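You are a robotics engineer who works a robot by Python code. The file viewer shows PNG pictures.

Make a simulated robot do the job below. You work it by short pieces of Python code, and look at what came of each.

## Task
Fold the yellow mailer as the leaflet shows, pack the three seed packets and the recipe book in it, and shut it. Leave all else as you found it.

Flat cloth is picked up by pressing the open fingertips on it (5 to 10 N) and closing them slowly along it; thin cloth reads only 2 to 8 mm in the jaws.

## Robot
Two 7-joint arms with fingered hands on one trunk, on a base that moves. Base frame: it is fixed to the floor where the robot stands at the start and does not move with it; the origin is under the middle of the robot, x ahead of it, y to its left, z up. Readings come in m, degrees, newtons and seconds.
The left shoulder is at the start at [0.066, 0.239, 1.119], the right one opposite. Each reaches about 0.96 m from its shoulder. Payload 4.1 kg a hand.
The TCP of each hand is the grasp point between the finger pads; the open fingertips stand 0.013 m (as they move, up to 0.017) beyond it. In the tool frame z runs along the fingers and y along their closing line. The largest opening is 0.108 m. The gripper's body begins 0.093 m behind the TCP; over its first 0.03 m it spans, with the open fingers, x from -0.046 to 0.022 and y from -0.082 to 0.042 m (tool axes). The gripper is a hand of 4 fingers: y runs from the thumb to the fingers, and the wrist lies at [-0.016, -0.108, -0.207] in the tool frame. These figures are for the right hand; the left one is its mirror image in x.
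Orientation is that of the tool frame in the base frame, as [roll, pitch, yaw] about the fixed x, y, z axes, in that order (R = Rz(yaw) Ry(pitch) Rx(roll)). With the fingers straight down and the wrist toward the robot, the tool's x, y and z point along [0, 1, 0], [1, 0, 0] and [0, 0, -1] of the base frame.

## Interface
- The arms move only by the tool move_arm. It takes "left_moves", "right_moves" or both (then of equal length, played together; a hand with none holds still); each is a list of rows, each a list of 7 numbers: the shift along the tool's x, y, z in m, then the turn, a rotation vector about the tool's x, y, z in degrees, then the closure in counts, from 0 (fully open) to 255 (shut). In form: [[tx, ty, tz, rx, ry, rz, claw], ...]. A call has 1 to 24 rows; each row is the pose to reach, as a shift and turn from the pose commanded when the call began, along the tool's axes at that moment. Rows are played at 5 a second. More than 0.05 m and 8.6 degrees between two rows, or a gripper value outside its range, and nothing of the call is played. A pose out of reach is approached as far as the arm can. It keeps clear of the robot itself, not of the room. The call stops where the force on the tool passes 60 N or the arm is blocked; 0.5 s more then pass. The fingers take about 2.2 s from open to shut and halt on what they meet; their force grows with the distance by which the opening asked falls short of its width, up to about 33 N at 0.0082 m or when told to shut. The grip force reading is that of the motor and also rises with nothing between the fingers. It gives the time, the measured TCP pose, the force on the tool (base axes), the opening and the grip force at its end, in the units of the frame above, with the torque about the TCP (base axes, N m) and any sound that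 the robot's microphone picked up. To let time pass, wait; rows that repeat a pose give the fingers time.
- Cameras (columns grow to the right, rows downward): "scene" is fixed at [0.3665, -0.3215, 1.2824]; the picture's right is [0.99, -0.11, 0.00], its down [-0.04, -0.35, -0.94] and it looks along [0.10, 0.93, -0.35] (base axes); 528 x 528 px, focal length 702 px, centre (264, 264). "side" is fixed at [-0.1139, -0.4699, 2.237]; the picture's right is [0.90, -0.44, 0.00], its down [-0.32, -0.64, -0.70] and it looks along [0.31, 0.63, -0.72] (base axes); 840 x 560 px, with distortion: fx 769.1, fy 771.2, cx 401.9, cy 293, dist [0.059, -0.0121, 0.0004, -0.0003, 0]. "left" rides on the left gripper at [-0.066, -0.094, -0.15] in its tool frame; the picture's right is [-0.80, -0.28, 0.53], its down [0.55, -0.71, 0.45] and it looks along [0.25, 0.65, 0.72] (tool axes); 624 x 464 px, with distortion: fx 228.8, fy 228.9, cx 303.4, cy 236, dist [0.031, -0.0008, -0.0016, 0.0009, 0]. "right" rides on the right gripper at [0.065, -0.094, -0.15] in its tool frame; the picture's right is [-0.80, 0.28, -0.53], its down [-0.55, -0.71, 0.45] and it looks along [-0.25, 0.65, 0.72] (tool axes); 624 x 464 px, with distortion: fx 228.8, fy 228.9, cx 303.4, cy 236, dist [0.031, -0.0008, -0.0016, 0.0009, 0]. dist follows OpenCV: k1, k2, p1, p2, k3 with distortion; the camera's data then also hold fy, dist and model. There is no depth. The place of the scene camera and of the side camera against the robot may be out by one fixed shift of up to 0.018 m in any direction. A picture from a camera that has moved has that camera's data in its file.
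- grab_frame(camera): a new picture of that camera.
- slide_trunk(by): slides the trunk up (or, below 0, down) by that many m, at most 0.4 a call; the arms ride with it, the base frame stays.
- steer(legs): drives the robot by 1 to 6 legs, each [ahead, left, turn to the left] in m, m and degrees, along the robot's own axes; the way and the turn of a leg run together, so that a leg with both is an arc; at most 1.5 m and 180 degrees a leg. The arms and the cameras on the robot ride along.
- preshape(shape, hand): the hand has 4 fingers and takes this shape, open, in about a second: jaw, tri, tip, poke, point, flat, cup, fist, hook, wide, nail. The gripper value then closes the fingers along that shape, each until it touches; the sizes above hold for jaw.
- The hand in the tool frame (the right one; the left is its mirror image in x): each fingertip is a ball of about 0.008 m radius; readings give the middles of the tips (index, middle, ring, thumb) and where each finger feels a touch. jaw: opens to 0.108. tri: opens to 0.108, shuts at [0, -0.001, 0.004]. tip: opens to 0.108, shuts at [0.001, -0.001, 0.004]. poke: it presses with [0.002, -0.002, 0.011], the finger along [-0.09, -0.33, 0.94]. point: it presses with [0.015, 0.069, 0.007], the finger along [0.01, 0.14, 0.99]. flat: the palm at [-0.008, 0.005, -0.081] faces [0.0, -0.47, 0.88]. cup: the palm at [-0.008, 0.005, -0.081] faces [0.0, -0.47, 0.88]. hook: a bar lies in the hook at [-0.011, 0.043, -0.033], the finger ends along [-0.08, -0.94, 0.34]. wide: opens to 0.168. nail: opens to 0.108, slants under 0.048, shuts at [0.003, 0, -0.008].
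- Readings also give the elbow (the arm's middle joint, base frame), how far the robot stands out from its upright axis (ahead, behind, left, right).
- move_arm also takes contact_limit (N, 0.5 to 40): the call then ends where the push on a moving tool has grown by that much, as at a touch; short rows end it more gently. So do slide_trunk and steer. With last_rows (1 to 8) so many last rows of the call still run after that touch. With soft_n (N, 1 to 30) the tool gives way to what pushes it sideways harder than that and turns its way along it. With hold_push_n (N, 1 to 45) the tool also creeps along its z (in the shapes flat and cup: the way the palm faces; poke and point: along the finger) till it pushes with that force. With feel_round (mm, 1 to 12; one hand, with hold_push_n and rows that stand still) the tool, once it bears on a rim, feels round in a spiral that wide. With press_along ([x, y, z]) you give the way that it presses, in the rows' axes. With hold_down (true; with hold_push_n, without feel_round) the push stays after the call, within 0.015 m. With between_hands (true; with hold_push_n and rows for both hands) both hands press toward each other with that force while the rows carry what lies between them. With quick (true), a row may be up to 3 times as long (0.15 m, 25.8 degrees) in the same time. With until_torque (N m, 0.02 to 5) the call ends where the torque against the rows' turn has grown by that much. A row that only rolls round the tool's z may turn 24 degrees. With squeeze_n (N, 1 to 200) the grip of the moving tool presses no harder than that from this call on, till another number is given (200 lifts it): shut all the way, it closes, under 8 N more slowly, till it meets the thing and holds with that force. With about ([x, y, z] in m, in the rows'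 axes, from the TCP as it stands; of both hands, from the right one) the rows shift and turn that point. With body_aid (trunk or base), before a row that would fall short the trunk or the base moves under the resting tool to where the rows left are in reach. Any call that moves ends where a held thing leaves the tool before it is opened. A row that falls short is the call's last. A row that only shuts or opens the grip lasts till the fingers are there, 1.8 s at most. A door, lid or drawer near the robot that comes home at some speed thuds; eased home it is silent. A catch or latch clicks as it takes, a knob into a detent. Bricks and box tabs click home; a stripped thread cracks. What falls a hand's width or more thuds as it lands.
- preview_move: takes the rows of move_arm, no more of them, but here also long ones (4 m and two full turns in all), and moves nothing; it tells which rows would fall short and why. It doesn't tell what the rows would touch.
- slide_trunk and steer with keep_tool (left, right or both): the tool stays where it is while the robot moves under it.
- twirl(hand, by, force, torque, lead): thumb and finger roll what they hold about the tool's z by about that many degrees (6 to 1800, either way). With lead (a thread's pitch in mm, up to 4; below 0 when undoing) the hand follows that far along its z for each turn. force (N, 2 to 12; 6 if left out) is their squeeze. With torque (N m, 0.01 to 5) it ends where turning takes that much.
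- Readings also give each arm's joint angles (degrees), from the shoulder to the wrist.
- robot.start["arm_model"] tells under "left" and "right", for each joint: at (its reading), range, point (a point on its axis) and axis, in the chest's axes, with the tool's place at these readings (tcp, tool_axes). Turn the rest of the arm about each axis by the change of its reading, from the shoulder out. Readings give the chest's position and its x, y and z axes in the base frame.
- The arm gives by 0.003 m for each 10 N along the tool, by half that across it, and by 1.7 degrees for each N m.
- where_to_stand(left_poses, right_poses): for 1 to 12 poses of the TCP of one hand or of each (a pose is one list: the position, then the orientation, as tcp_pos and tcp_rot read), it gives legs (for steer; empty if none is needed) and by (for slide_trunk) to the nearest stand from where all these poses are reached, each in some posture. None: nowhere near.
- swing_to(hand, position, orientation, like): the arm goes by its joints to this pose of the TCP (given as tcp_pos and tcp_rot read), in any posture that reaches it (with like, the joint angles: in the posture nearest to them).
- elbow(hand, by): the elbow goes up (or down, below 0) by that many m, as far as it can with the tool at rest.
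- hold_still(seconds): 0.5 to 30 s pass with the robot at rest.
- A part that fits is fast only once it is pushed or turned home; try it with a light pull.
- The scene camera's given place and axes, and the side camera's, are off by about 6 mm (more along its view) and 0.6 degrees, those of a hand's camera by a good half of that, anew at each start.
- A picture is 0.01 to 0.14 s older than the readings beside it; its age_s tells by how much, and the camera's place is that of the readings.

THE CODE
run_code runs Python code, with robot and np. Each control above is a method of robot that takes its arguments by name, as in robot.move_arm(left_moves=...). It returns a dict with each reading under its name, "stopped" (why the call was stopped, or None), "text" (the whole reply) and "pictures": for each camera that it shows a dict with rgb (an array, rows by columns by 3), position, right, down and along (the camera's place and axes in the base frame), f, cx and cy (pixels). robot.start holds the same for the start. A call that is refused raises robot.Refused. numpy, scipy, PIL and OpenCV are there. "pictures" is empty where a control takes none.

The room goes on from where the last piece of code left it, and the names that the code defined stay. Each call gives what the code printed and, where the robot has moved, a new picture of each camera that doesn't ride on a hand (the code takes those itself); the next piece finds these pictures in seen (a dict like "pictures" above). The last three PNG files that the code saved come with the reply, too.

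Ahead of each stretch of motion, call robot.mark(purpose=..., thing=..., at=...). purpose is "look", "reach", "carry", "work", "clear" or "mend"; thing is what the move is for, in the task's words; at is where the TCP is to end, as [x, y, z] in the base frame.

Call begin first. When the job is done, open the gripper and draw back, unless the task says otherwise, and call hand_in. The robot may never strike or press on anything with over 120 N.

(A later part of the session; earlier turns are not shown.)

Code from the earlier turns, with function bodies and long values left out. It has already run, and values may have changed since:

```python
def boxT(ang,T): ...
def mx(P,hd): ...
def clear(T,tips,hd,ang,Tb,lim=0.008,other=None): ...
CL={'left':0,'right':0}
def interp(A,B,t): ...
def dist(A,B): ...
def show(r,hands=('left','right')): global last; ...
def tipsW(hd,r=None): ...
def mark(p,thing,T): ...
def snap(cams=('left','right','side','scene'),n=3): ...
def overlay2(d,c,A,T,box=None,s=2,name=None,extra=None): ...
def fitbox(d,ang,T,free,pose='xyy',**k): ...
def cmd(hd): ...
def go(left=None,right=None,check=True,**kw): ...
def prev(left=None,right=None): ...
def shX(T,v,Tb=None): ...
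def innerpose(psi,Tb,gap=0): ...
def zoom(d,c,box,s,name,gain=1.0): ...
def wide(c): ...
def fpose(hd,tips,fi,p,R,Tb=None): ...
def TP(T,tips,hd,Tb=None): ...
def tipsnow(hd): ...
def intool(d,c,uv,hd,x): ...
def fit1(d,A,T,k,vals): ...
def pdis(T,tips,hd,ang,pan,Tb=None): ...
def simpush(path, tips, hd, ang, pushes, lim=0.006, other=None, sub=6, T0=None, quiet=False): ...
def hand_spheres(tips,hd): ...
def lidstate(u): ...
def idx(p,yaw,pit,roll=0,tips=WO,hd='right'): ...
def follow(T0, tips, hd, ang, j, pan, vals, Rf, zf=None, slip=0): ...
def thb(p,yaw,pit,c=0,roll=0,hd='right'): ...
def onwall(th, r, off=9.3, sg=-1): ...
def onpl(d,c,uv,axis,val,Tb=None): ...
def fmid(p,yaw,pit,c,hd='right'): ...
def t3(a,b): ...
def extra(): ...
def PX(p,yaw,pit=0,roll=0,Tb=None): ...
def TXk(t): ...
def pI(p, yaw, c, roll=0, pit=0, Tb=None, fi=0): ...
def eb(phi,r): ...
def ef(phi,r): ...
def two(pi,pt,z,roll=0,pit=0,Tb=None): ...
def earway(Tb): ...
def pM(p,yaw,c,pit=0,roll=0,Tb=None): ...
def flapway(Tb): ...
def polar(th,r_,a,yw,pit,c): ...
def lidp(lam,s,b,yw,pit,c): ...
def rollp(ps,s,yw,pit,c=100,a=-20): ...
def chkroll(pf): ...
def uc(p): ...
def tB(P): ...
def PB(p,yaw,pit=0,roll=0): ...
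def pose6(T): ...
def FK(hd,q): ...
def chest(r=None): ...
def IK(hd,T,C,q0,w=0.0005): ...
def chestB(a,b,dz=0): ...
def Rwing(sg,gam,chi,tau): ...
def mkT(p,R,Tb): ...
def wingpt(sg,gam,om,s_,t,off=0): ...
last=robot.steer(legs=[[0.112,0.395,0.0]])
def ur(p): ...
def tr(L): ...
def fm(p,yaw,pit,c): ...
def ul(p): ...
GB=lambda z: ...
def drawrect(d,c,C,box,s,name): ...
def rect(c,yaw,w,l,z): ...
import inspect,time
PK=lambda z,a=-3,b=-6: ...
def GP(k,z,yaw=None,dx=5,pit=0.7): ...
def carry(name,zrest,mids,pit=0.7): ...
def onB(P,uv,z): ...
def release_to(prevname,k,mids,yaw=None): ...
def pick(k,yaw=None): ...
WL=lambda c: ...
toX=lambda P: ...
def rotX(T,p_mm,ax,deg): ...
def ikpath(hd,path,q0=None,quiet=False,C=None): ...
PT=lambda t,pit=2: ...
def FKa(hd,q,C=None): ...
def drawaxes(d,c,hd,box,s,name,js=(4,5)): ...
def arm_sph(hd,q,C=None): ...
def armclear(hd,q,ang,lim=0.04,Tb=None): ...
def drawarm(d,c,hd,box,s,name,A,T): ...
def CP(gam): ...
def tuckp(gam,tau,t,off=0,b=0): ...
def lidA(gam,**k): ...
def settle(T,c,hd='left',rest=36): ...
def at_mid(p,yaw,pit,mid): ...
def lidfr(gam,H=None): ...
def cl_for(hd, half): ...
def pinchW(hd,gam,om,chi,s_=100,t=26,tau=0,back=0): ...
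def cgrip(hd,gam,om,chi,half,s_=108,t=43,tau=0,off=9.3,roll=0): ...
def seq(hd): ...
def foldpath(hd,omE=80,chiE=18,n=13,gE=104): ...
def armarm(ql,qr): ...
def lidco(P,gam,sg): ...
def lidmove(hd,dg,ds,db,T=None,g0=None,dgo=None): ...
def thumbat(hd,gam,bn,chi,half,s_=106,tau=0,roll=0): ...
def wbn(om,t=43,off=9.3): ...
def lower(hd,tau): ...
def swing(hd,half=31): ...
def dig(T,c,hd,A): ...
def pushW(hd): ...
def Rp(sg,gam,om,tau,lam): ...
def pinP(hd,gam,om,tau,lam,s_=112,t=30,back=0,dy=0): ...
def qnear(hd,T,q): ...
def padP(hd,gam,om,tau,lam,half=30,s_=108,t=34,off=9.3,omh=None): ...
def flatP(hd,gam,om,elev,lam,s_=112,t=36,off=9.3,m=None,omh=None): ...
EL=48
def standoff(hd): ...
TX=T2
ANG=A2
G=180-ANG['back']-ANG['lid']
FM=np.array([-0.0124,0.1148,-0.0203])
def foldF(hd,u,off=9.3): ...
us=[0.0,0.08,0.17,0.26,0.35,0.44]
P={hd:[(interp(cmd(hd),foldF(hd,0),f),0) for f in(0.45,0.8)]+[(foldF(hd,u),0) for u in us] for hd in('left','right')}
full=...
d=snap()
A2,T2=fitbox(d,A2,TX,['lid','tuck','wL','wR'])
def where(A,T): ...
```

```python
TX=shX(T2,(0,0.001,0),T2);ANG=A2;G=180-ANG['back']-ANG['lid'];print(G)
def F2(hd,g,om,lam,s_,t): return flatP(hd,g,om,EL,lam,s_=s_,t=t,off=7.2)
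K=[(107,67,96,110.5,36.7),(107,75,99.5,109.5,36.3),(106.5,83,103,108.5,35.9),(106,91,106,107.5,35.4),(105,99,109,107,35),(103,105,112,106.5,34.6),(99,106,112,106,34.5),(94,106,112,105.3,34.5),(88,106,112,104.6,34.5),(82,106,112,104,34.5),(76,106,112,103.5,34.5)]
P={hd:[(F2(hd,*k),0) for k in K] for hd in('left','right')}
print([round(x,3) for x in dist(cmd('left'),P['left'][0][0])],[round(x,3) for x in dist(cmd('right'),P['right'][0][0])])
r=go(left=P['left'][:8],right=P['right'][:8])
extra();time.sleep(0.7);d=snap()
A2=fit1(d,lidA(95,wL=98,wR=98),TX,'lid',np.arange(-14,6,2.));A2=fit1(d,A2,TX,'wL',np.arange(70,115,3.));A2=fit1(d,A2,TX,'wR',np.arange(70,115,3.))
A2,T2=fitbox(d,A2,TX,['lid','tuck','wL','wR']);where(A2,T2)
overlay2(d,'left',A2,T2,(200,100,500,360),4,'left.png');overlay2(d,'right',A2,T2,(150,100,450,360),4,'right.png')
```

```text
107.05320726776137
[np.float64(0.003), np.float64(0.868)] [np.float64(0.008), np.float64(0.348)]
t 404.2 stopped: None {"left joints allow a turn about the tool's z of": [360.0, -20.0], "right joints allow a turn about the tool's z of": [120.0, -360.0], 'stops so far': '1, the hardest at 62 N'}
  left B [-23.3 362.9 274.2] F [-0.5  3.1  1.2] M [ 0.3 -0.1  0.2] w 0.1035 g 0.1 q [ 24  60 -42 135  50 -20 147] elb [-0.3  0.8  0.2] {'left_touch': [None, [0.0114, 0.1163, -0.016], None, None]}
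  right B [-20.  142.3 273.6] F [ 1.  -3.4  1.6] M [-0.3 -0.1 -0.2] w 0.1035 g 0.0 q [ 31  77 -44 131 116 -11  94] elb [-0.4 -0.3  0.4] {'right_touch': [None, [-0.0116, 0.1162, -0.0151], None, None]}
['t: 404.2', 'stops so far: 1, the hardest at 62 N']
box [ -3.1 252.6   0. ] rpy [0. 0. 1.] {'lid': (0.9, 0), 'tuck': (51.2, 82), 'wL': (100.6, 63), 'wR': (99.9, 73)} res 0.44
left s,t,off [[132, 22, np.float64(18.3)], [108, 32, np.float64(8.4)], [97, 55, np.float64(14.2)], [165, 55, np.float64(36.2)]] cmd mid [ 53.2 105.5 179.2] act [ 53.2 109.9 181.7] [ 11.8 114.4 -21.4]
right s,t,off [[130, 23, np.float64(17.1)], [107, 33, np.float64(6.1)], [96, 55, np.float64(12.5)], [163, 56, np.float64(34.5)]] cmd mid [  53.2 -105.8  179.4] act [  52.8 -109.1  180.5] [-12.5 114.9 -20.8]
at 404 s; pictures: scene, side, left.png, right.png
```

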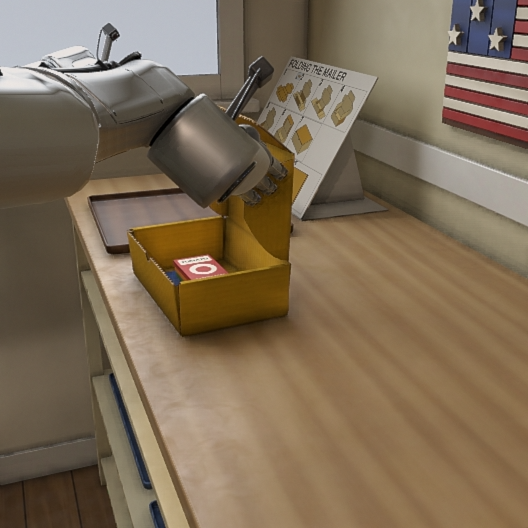

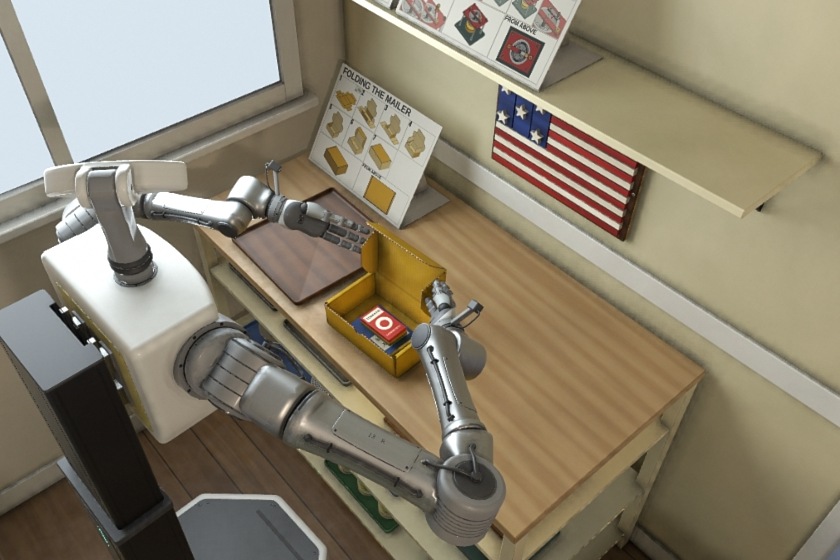

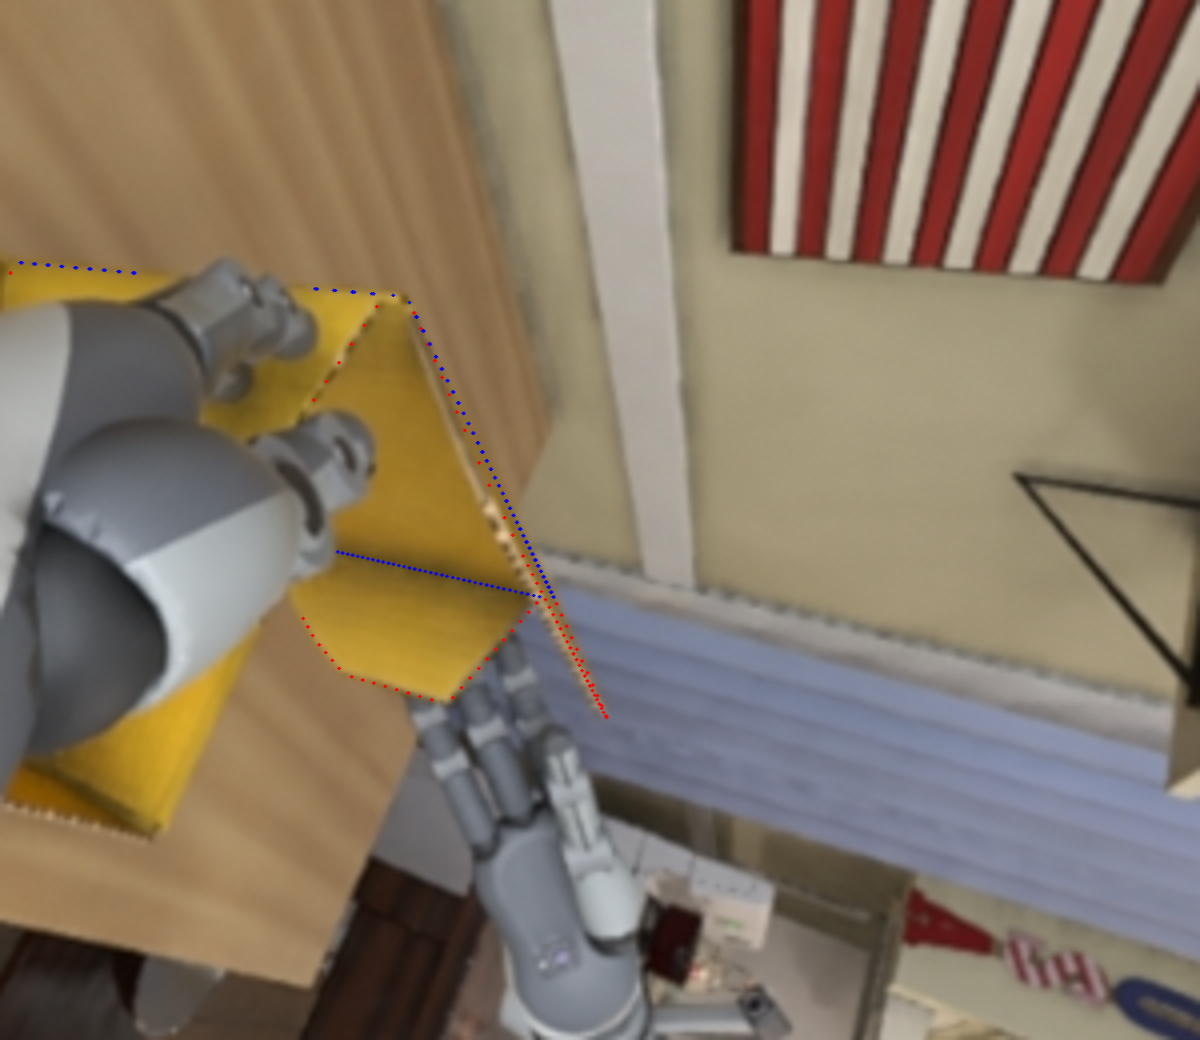

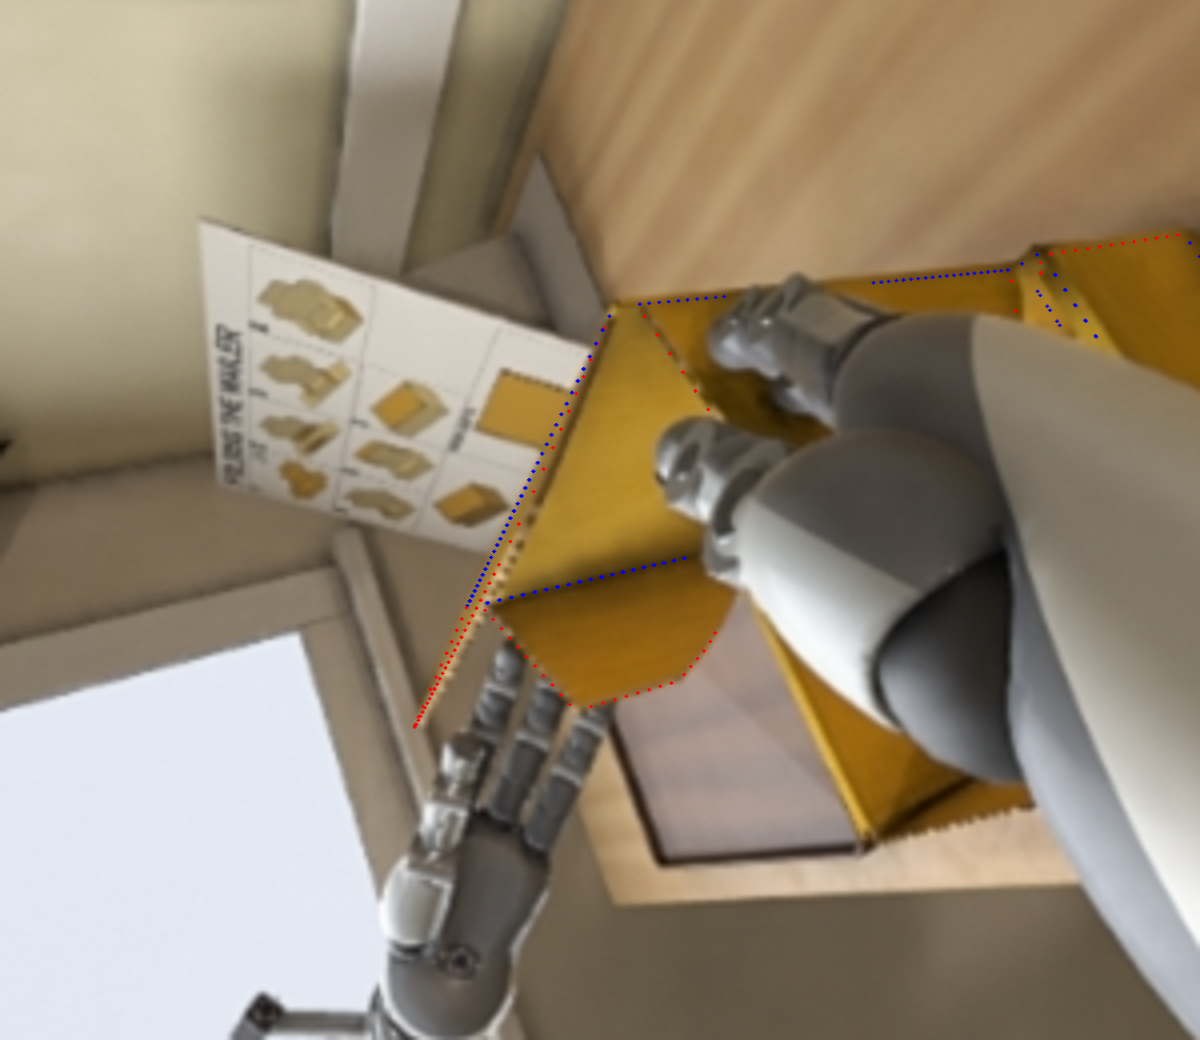

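```python
TX=shX(T2,(0,0.0005,0),T2);ANG=A2
gs=[88,83,78,73,68]
P={hd:[(F2(hd,g-1.3,106.5,112,105.3-(94-g)*0.07,33),0) for g in gs] for hd in('left','right')}
print([round(x,3) for x in dist(cmd('left'),P['left'][0][0])])
mark('work','lid of the mailer',F2('left',34,106,112,102,33))
r=go(left=P['left'],right=P['right'])
extra();time.sleep(0.7);d=snap()
A2=fit1(d,lidA(68,wL=100,wR=100),TX,'lid',np.arange(10,34,2.))
A2,T2=fitbox(d,A2,TX,['lid','tuck','wL','wR']);where(A2,T2)
overlay2(d,'left',A2,T2,(200,100,500,360),4,'left.png');overlay2(d,'right',A2,T2,(150,100,450,360),4,'right.png')
```

```text
[np.float64(0.014), np.float64(2.132)]
t 405.8 stopped: None {"left joints allow a turn about the tool's z of": [360.0, -10.0], "right joints allow a turn about the tool's z of": [130.0, -240.0], 'stops so far': '1, the hardest at 62 N'}
  left B [-69.1 373.4 244.7] F [-0.2  3.1  1.9] M [ 0.1 -0.   0.2] w 0.1035 g 0.0 q [ 13  59 -43 136  48  -9 141] elb [-0.4  0.8  0.2] {'left_touch': [None, [0.0111, 0.1136, -0.0117], None, None]}
  right B [-65.9 129.7 244.6] F [-0.6 -2.3  0.5] M [-0.2 -0.1 -0.2] w 0.1035 g 0.0 q [  9  67 -22 130 126 -21  77] elb [-0.4 -0.3  0.3] {'right_touch': [None, [-0.0117, 0.116, -0.014], None, None]}
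['t: 405.8', 'stops so far: 1, the hardest at 62 N']
box [ -5.1 251.7   0. ] rpy [0.  0.  1.1] {'lid': (24.1, 0), 'tuck': (50.7, 170), 'wL': (97.6, 53), 'wR': (99.8, 56)} res 0.49
left s,t,off [[118, 18, np.float64(18.1)], [106, 37, np.float64(2.5)], [100, 62, np.float64(9.4)], [161, 37, np.float64(37.3)]] cmd mid [  9.2 105.8 153.3] act [  7.5 104.5 158.4] [ 11.  111.5 -16.8]
right s,t,off [[118, 20, np.float64(17.0)], [103, 37, np.float64(3.4)], [100, 63, np.float64(10.2)], [160, 38, np.float64(36.7)]] cmd mid [   9.  -105.8  153.2] act [   8.1 -106.5  155. ] [-12.  114.5 -19.4]
at 406 s; pictures: scene, side, left.png, right.png
```

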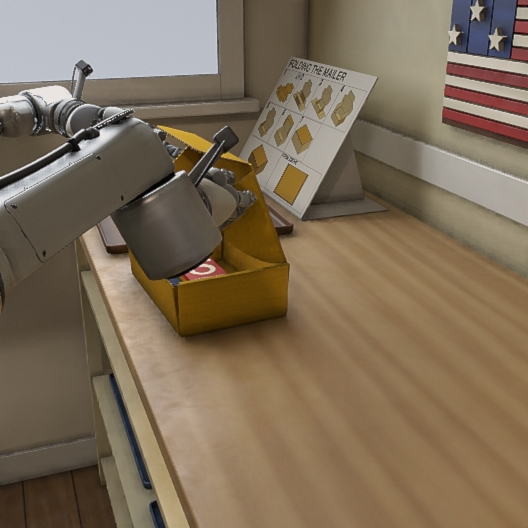

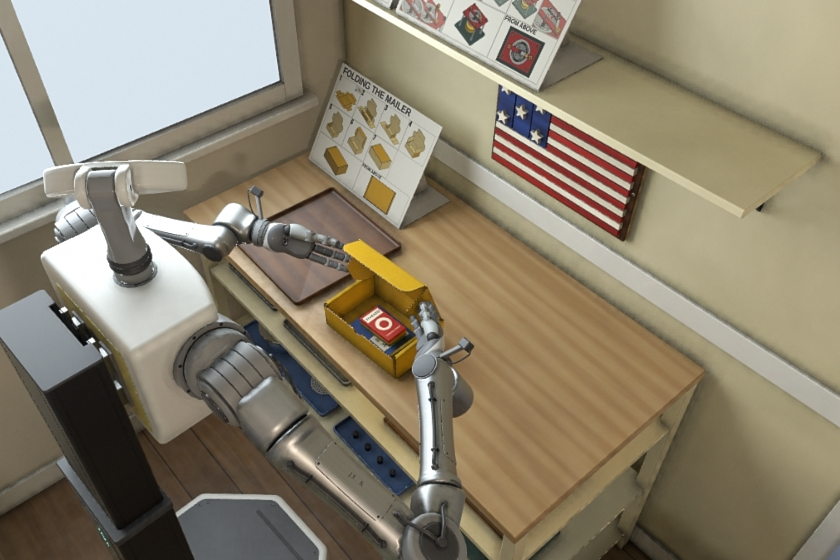

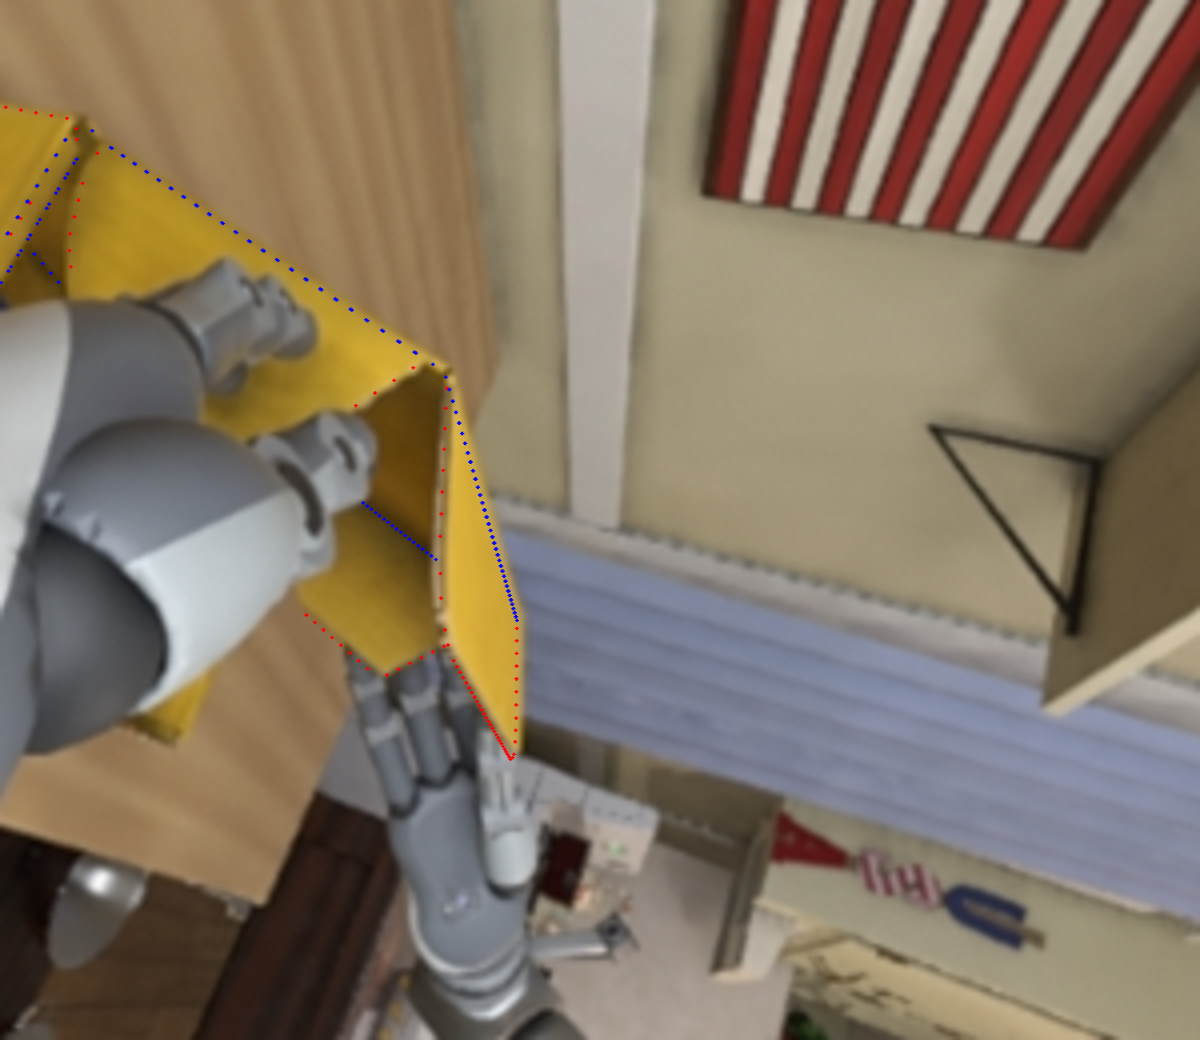

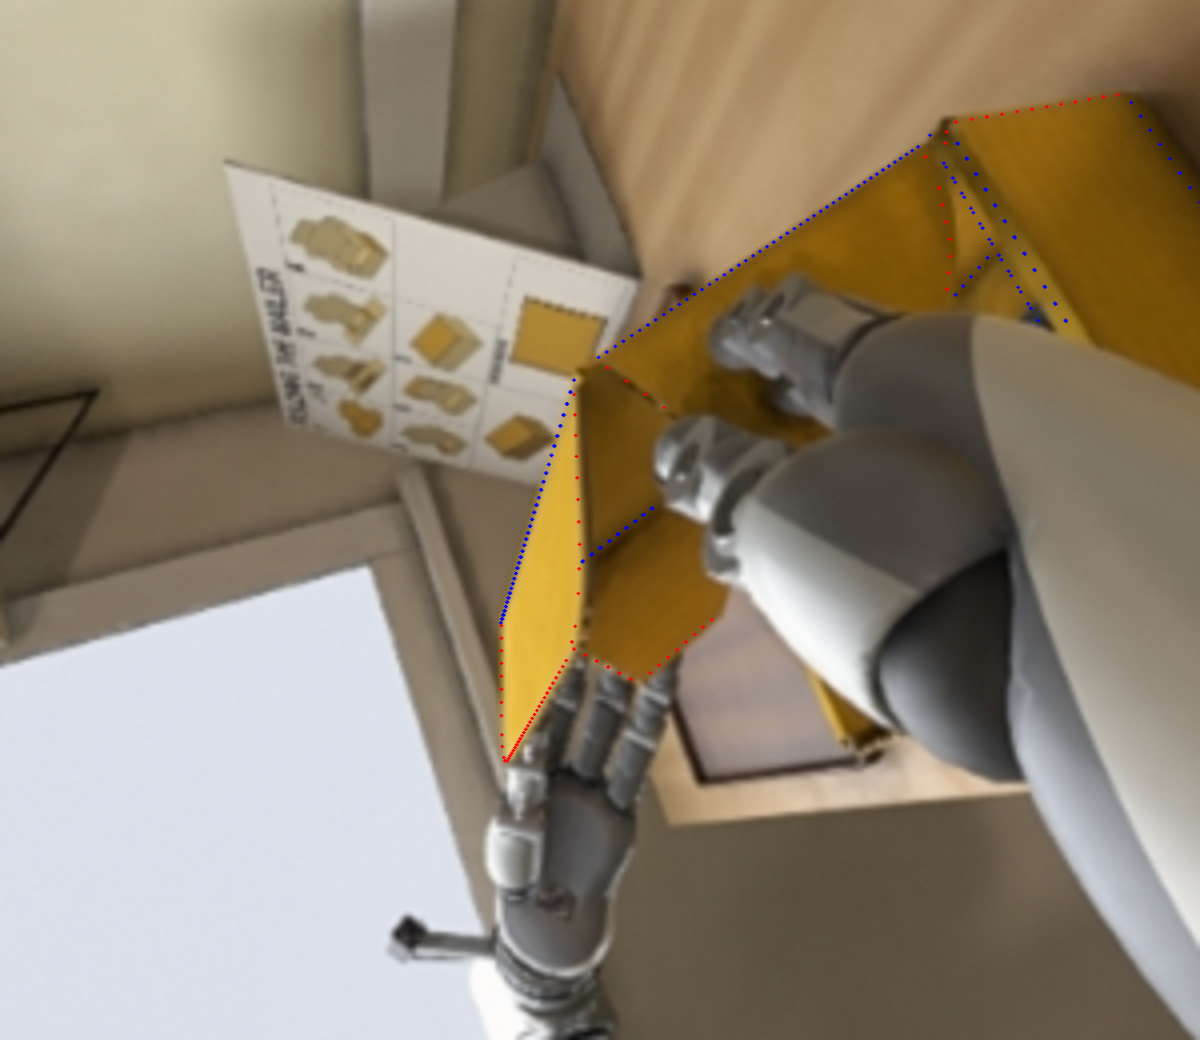

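```python
A3,T3=fitbox(d,A2,T2,['back','lid','tuck','wL','wR']);where(A3,T3)
for el1,l1 in((48,112),(56,112),(42,112),(48,116)):
    P={hd:[(flatP(hd,66.7-32.7*u,106.5,48+(el1-48)*u,112+(l1-112)*u,s_=103.5,t=33,off=7.2),0) for u in np.linspace(0,1,8)[1:]] for hd in('left','right')}
    print(el1,l1)
    for hd in P: print('  ',[x[0][4:].round(0).astype(int).tolist() for x in ikpath(hd,P[hd],quiet=True)])
    tips=np.array([[.012,.1034,-.0269],[-.0124,.1148,-.0203],[-.0355,.1046,-.0259],[.0135,.053,-.030]])
    print('  ',clear(P['left'][-1][0],tips,'left',lidA(36,wL=100,wR=100),TX,0.02),prev(left=P['left'],right=P['right']))
```

```text
box [ -5.1 251.7   0. ] rpy [0.  0.  1.1] {'back': (86.5, 0), 'lid': (23.8, 0), 'tuck': (50.7, 170), 'wL': (97.8, 53), 'wR': (100.0, 56)} res 0.48
left s,t,off [[118, 18, np.float64(18.2)], [106, 37, np.float64(2.6)], [100, 62, np.float64(9.7)], [161, 37, np.float64(37.4)]] cmd mid [  9.2 105.8 153.3] act [  7.5 104.5 158.4] [ 11.  111.5 -16.8]
right s,t,off [[118, 19, np.float64(17.1)], [103, 37, np.float64(3.5)], [100, 62, np.float64(10.4)], [160, 37, np.float64(36.8)]] cmd mid [   9.  -105.8  153.2] act [   8.1 -106.5  155. ] [-12.  114.5 -19.4]
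48 112
   [[50, -2, 139], [50, 2, 139], [49, 7, 138], [48, 11, 139], [47, 16, 140], [44, 20, 141], [42, 23, 143]]
   [[128, -24, 74], [129, -27, 71], [131, -30, 68], [132, -34, 66], [133, -37, 63], [135, -40, 61], [136, -43, 59]]
every row is in reach
   {'lid': 'idxT:13', 'eFL': 'rngT:9', 'outL': 'rngT:6', 'spL': 'rngT:6', 'inL': 'rngT:8', 'wL': 'midT:-5'} True
56 112
   [[51, -2, 140], [52, 3, 140], [51, 8, 141], [50, 12, 143], [48, 17, 146], [46, 21, 149], [43, 25, 152]]
   [[128, -24, 75], [130, -28, 73], [132, -31, 72], [134, -34, 70], [135, -37, 69], [137, -40, 68], [138, -43, 67]]
every row is in reach
   {'lid': 'idxT:12', 'eFL': 'rngT:12', 'outL': 'rngT:9', 'spL': 'rngT:9', 'inL': 'rngT:12', 'wL': 'midT:-5'} True
42 112
   [[49, -2, 139], [49, 2, 137], [48, 6, 136], [46, 11, 136], [45, 15, 136], [43, 19, 136], [41, 23, 137]]
   [[127, -24, 73], [129, -27, 70], [130, -30, 66], [131, -33, 62], [132, -37, 59], [133, -40, 56], [134, -43, 53]]
every row is in reach
   {'lid': 'idxT:13', 'eFL': 'rngT:6', 'outL': 'rngT:4', 'spL': 'rngT:4', 'inL': 'rngT:6', 'wL': 'midT:-5'} True
48 116
   [[50, 0, 140], [50, 6, 139], [48, 12, 140], [46, 17, 142], [43, 22, 143], [40, 27, 145], [38, 32, 147]]
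   [[128, -26, 73], [131, -30, 70], [133, -34, 66], [134, -38, 63], [136, -42, 60], [138, -46, 58], [139, -50, 55]]
every row is in reach
   {'lid': 'idxT:13', 'eFL': 'rngT:7', 'outL': 'rngT:5', 'spL': 'rngT:5', 'inL': 'rngT:8', 'wL': 'midT:-5'} True
at 406 s; pictures: scene, side
```

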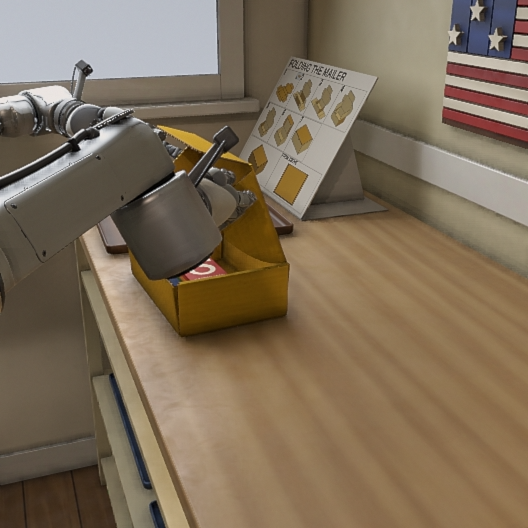

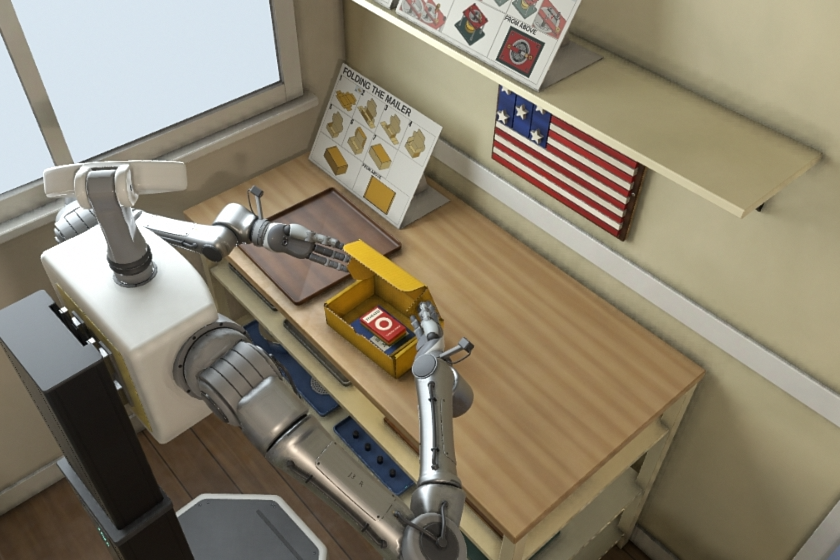

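```python
P={hd:[(flatP(hd,66.7-33.2*u,106.5,48+8*u,112,s_=103.5,t=33,off=7.2),0) for u in np.linspace(0,1,9)[1:]] for hd in('left','right')}
r=go(left=P['left'],right=P['right'])
extra();time.sleep(0.7);d=snap()
A2=fit1(d,lidA(38,wL=98,wR=98),TX,'lid',np.arange(30,64,2.))
A2,T2=fitbox(d,A2,TX,['lid','tuck','wL','wR']);where(A2,T2)
overlay2(d,'left',A2,T2,(150,80,470,360),4,'left.png');overlay2(d,'right',A2,T2,(170,80,490,360),4,'right.png')
```

```text
t 408.9 stopped: None {"left joints allow a turn about the tool's z of": [360.0, -20.0], "right joints allow a turn about the tool's z of": [120.0, -170.0], 'stops so far': '1, the hardest at 62 N'}
  left B [-89.4 397.9 193.7] F [ 0.7 -0.  -0.2] M [ 0. -0. -0.] w 0.1035 g 0.0 q [ 31  70 -77 126  46  25 148] elb [-0.3  0.9  0.3] {}
  right B [-82.9 106.3 193.4] F [ 0.4  0.8 -0.2] M [-0.  -0.1  0. ] w 0.1035 g 0.2 q [  2  54 -14 116 138 -45  66] elb [-0.5 -0.2  0.2] {}
['t: 408.9', 'stops so far: 1, the hardest at 62 N']
box [ -4.9 251.7   0. ] rpy [0.  0.  1.2] {'lid': (45.8, 0), 'tuck': (5.6, 27), 'wL': (85.8, 10), 'wR': (83.1, 19)} res 0.45
left s,t,off [[94, 37, np.float64(15.6)], [90, 57, np.float64(-3.4)], [101, 82, np.float64(-1.6)], [137, 38, np.float64(41.6)]] cmd mid [-23.9 105.8 100.8] act [-24.  107.6 100.2] [ 11.5 115.3 -20.1]
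right s,t,off [[93, 38, np.float64(9.3)], [90, 57, np.float64(-9.0)], [100, 81, np.float64(-9.6)], [136, 40, np.float64(35.2)]] cmd mid [ -23.9 -105.7  100.8] act [ -23.6 -107.5  100.1] [-11.6 114.1 -21.1]
at 409 s; pictures: scene, side, left.png, right.png
```

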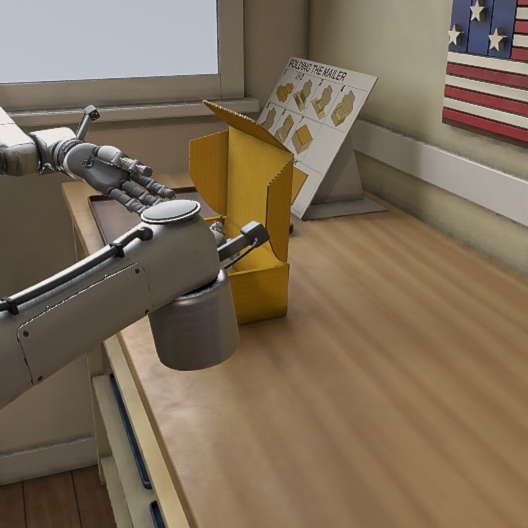

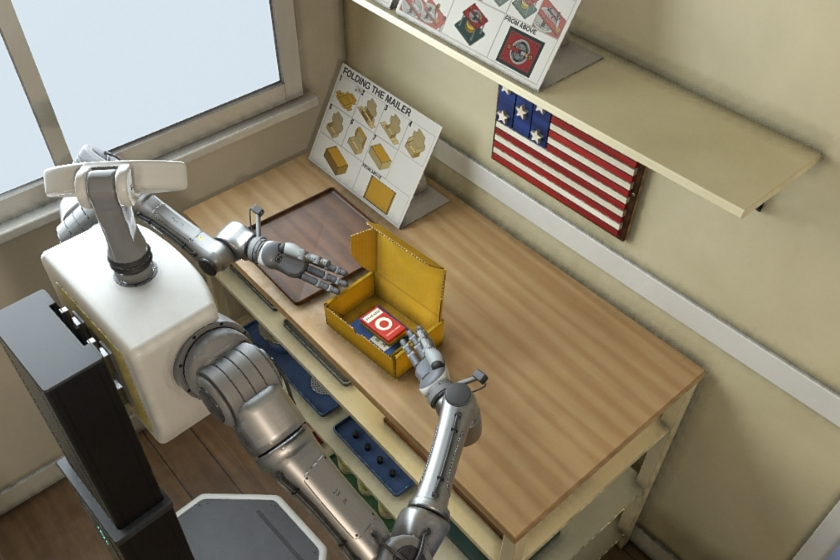

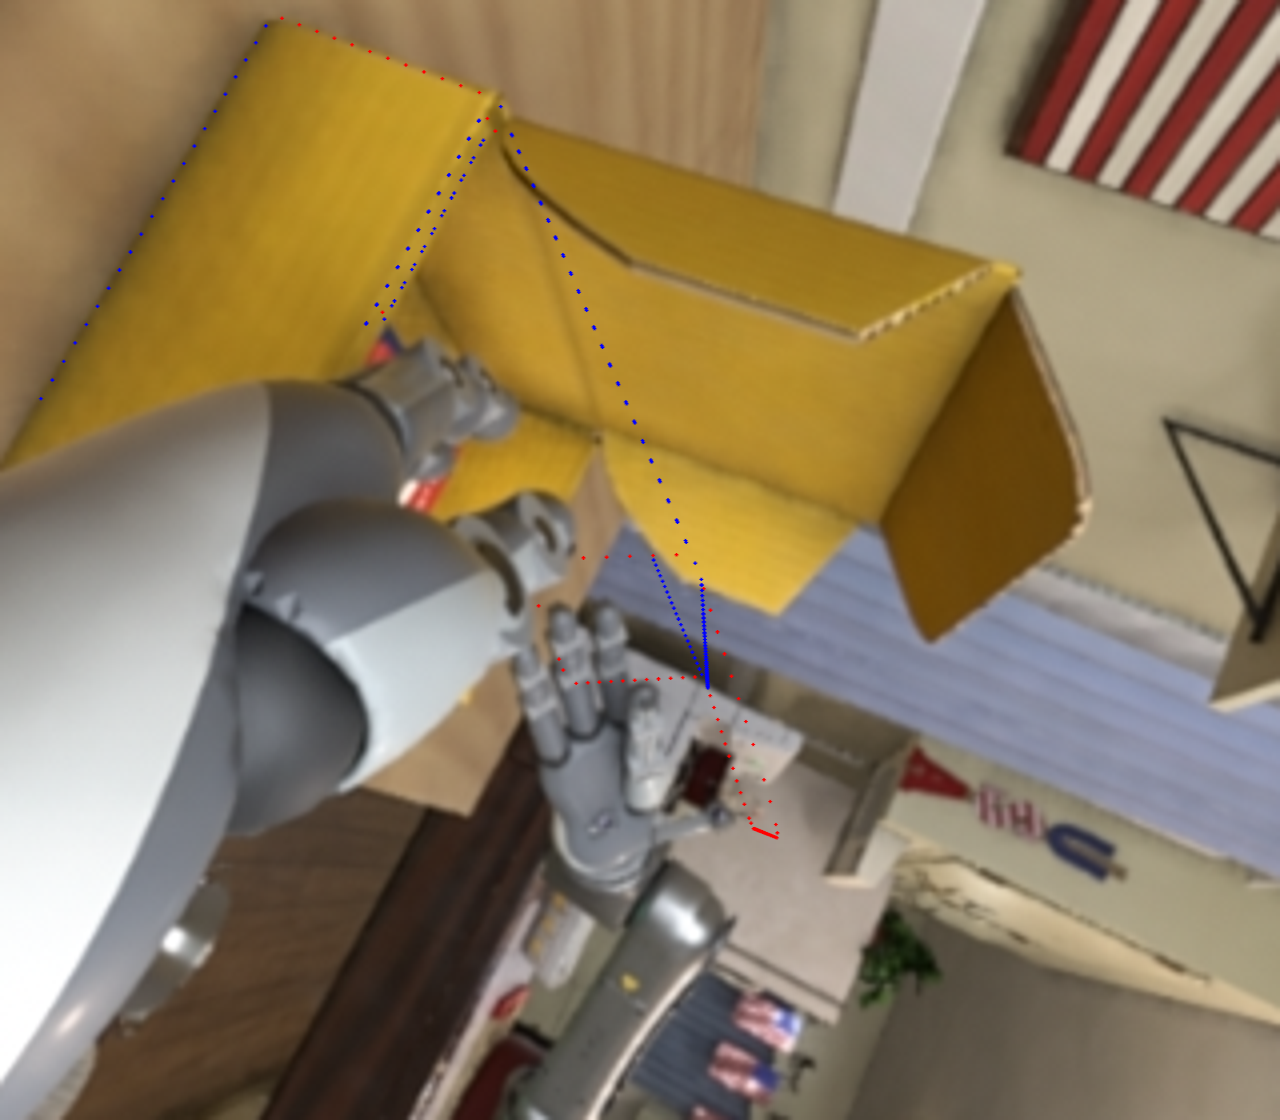

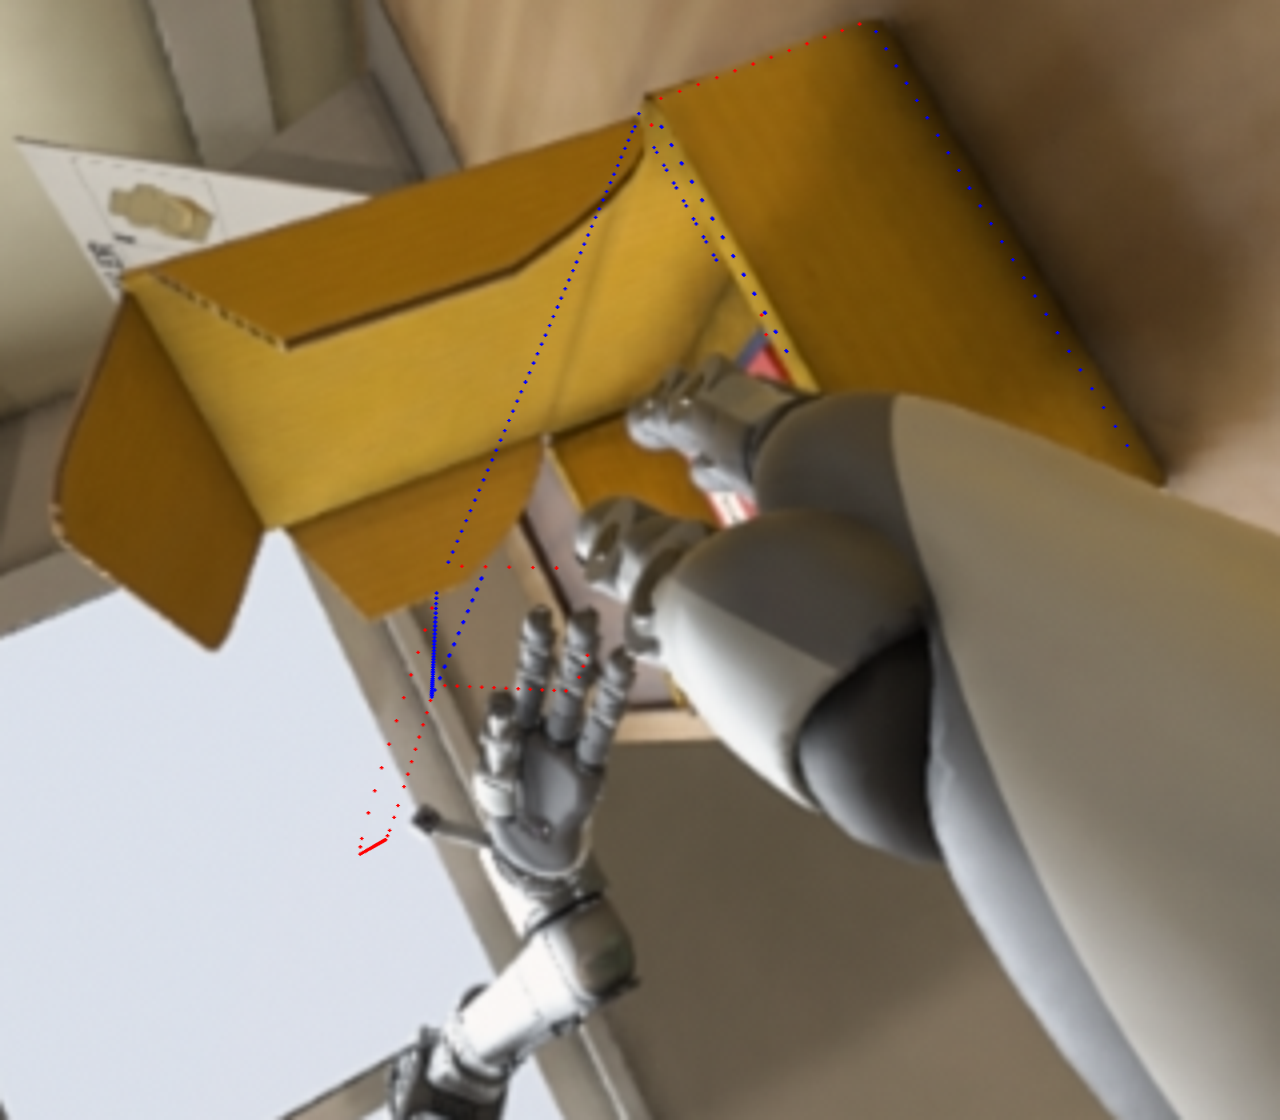

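```python
A2=lidA(93,wL=53,wR=53,tuck=54);A2=fit1(d,A2,T2,'lid',np.arange(-10,12,2.))
A2,T2=fitbox(d,A2,T2,['lid','tuck','wL','wR']);A2,T2=fitbox(d,A2,T2,['lid','tuck','wL','wR','back','front'])
overlay2(d,'left',A2,T2,(150,80,470,360),4,'left.png');overlay2(d,'right',A2,T2,(170,80,490,360),4,'right.png')
zoom(d,'left',(245,85,325,165),10,'z.png')
```

```text
box [ -5.2 251.6   0. ] rpy [0.  0.  1.3] {'lid': (-0.3, 0), 'tuck': (54.9, 189), 'wL': (56.4, 130), 'wR': (57.1, 122)} res 0.52
box [ -4.7 251.6   0. ] rpy [0.  0.  1.3] {'lid': (-3.9, 0), 'tuck': (56.1, 191), 'wL': (54.8, 130), 'wR': (56.0, 121), 'back': (88.8, 0), 'front': (84.5, 34)} res 0.51
at 409 s; pictures: left.png, right.png, z.png
```

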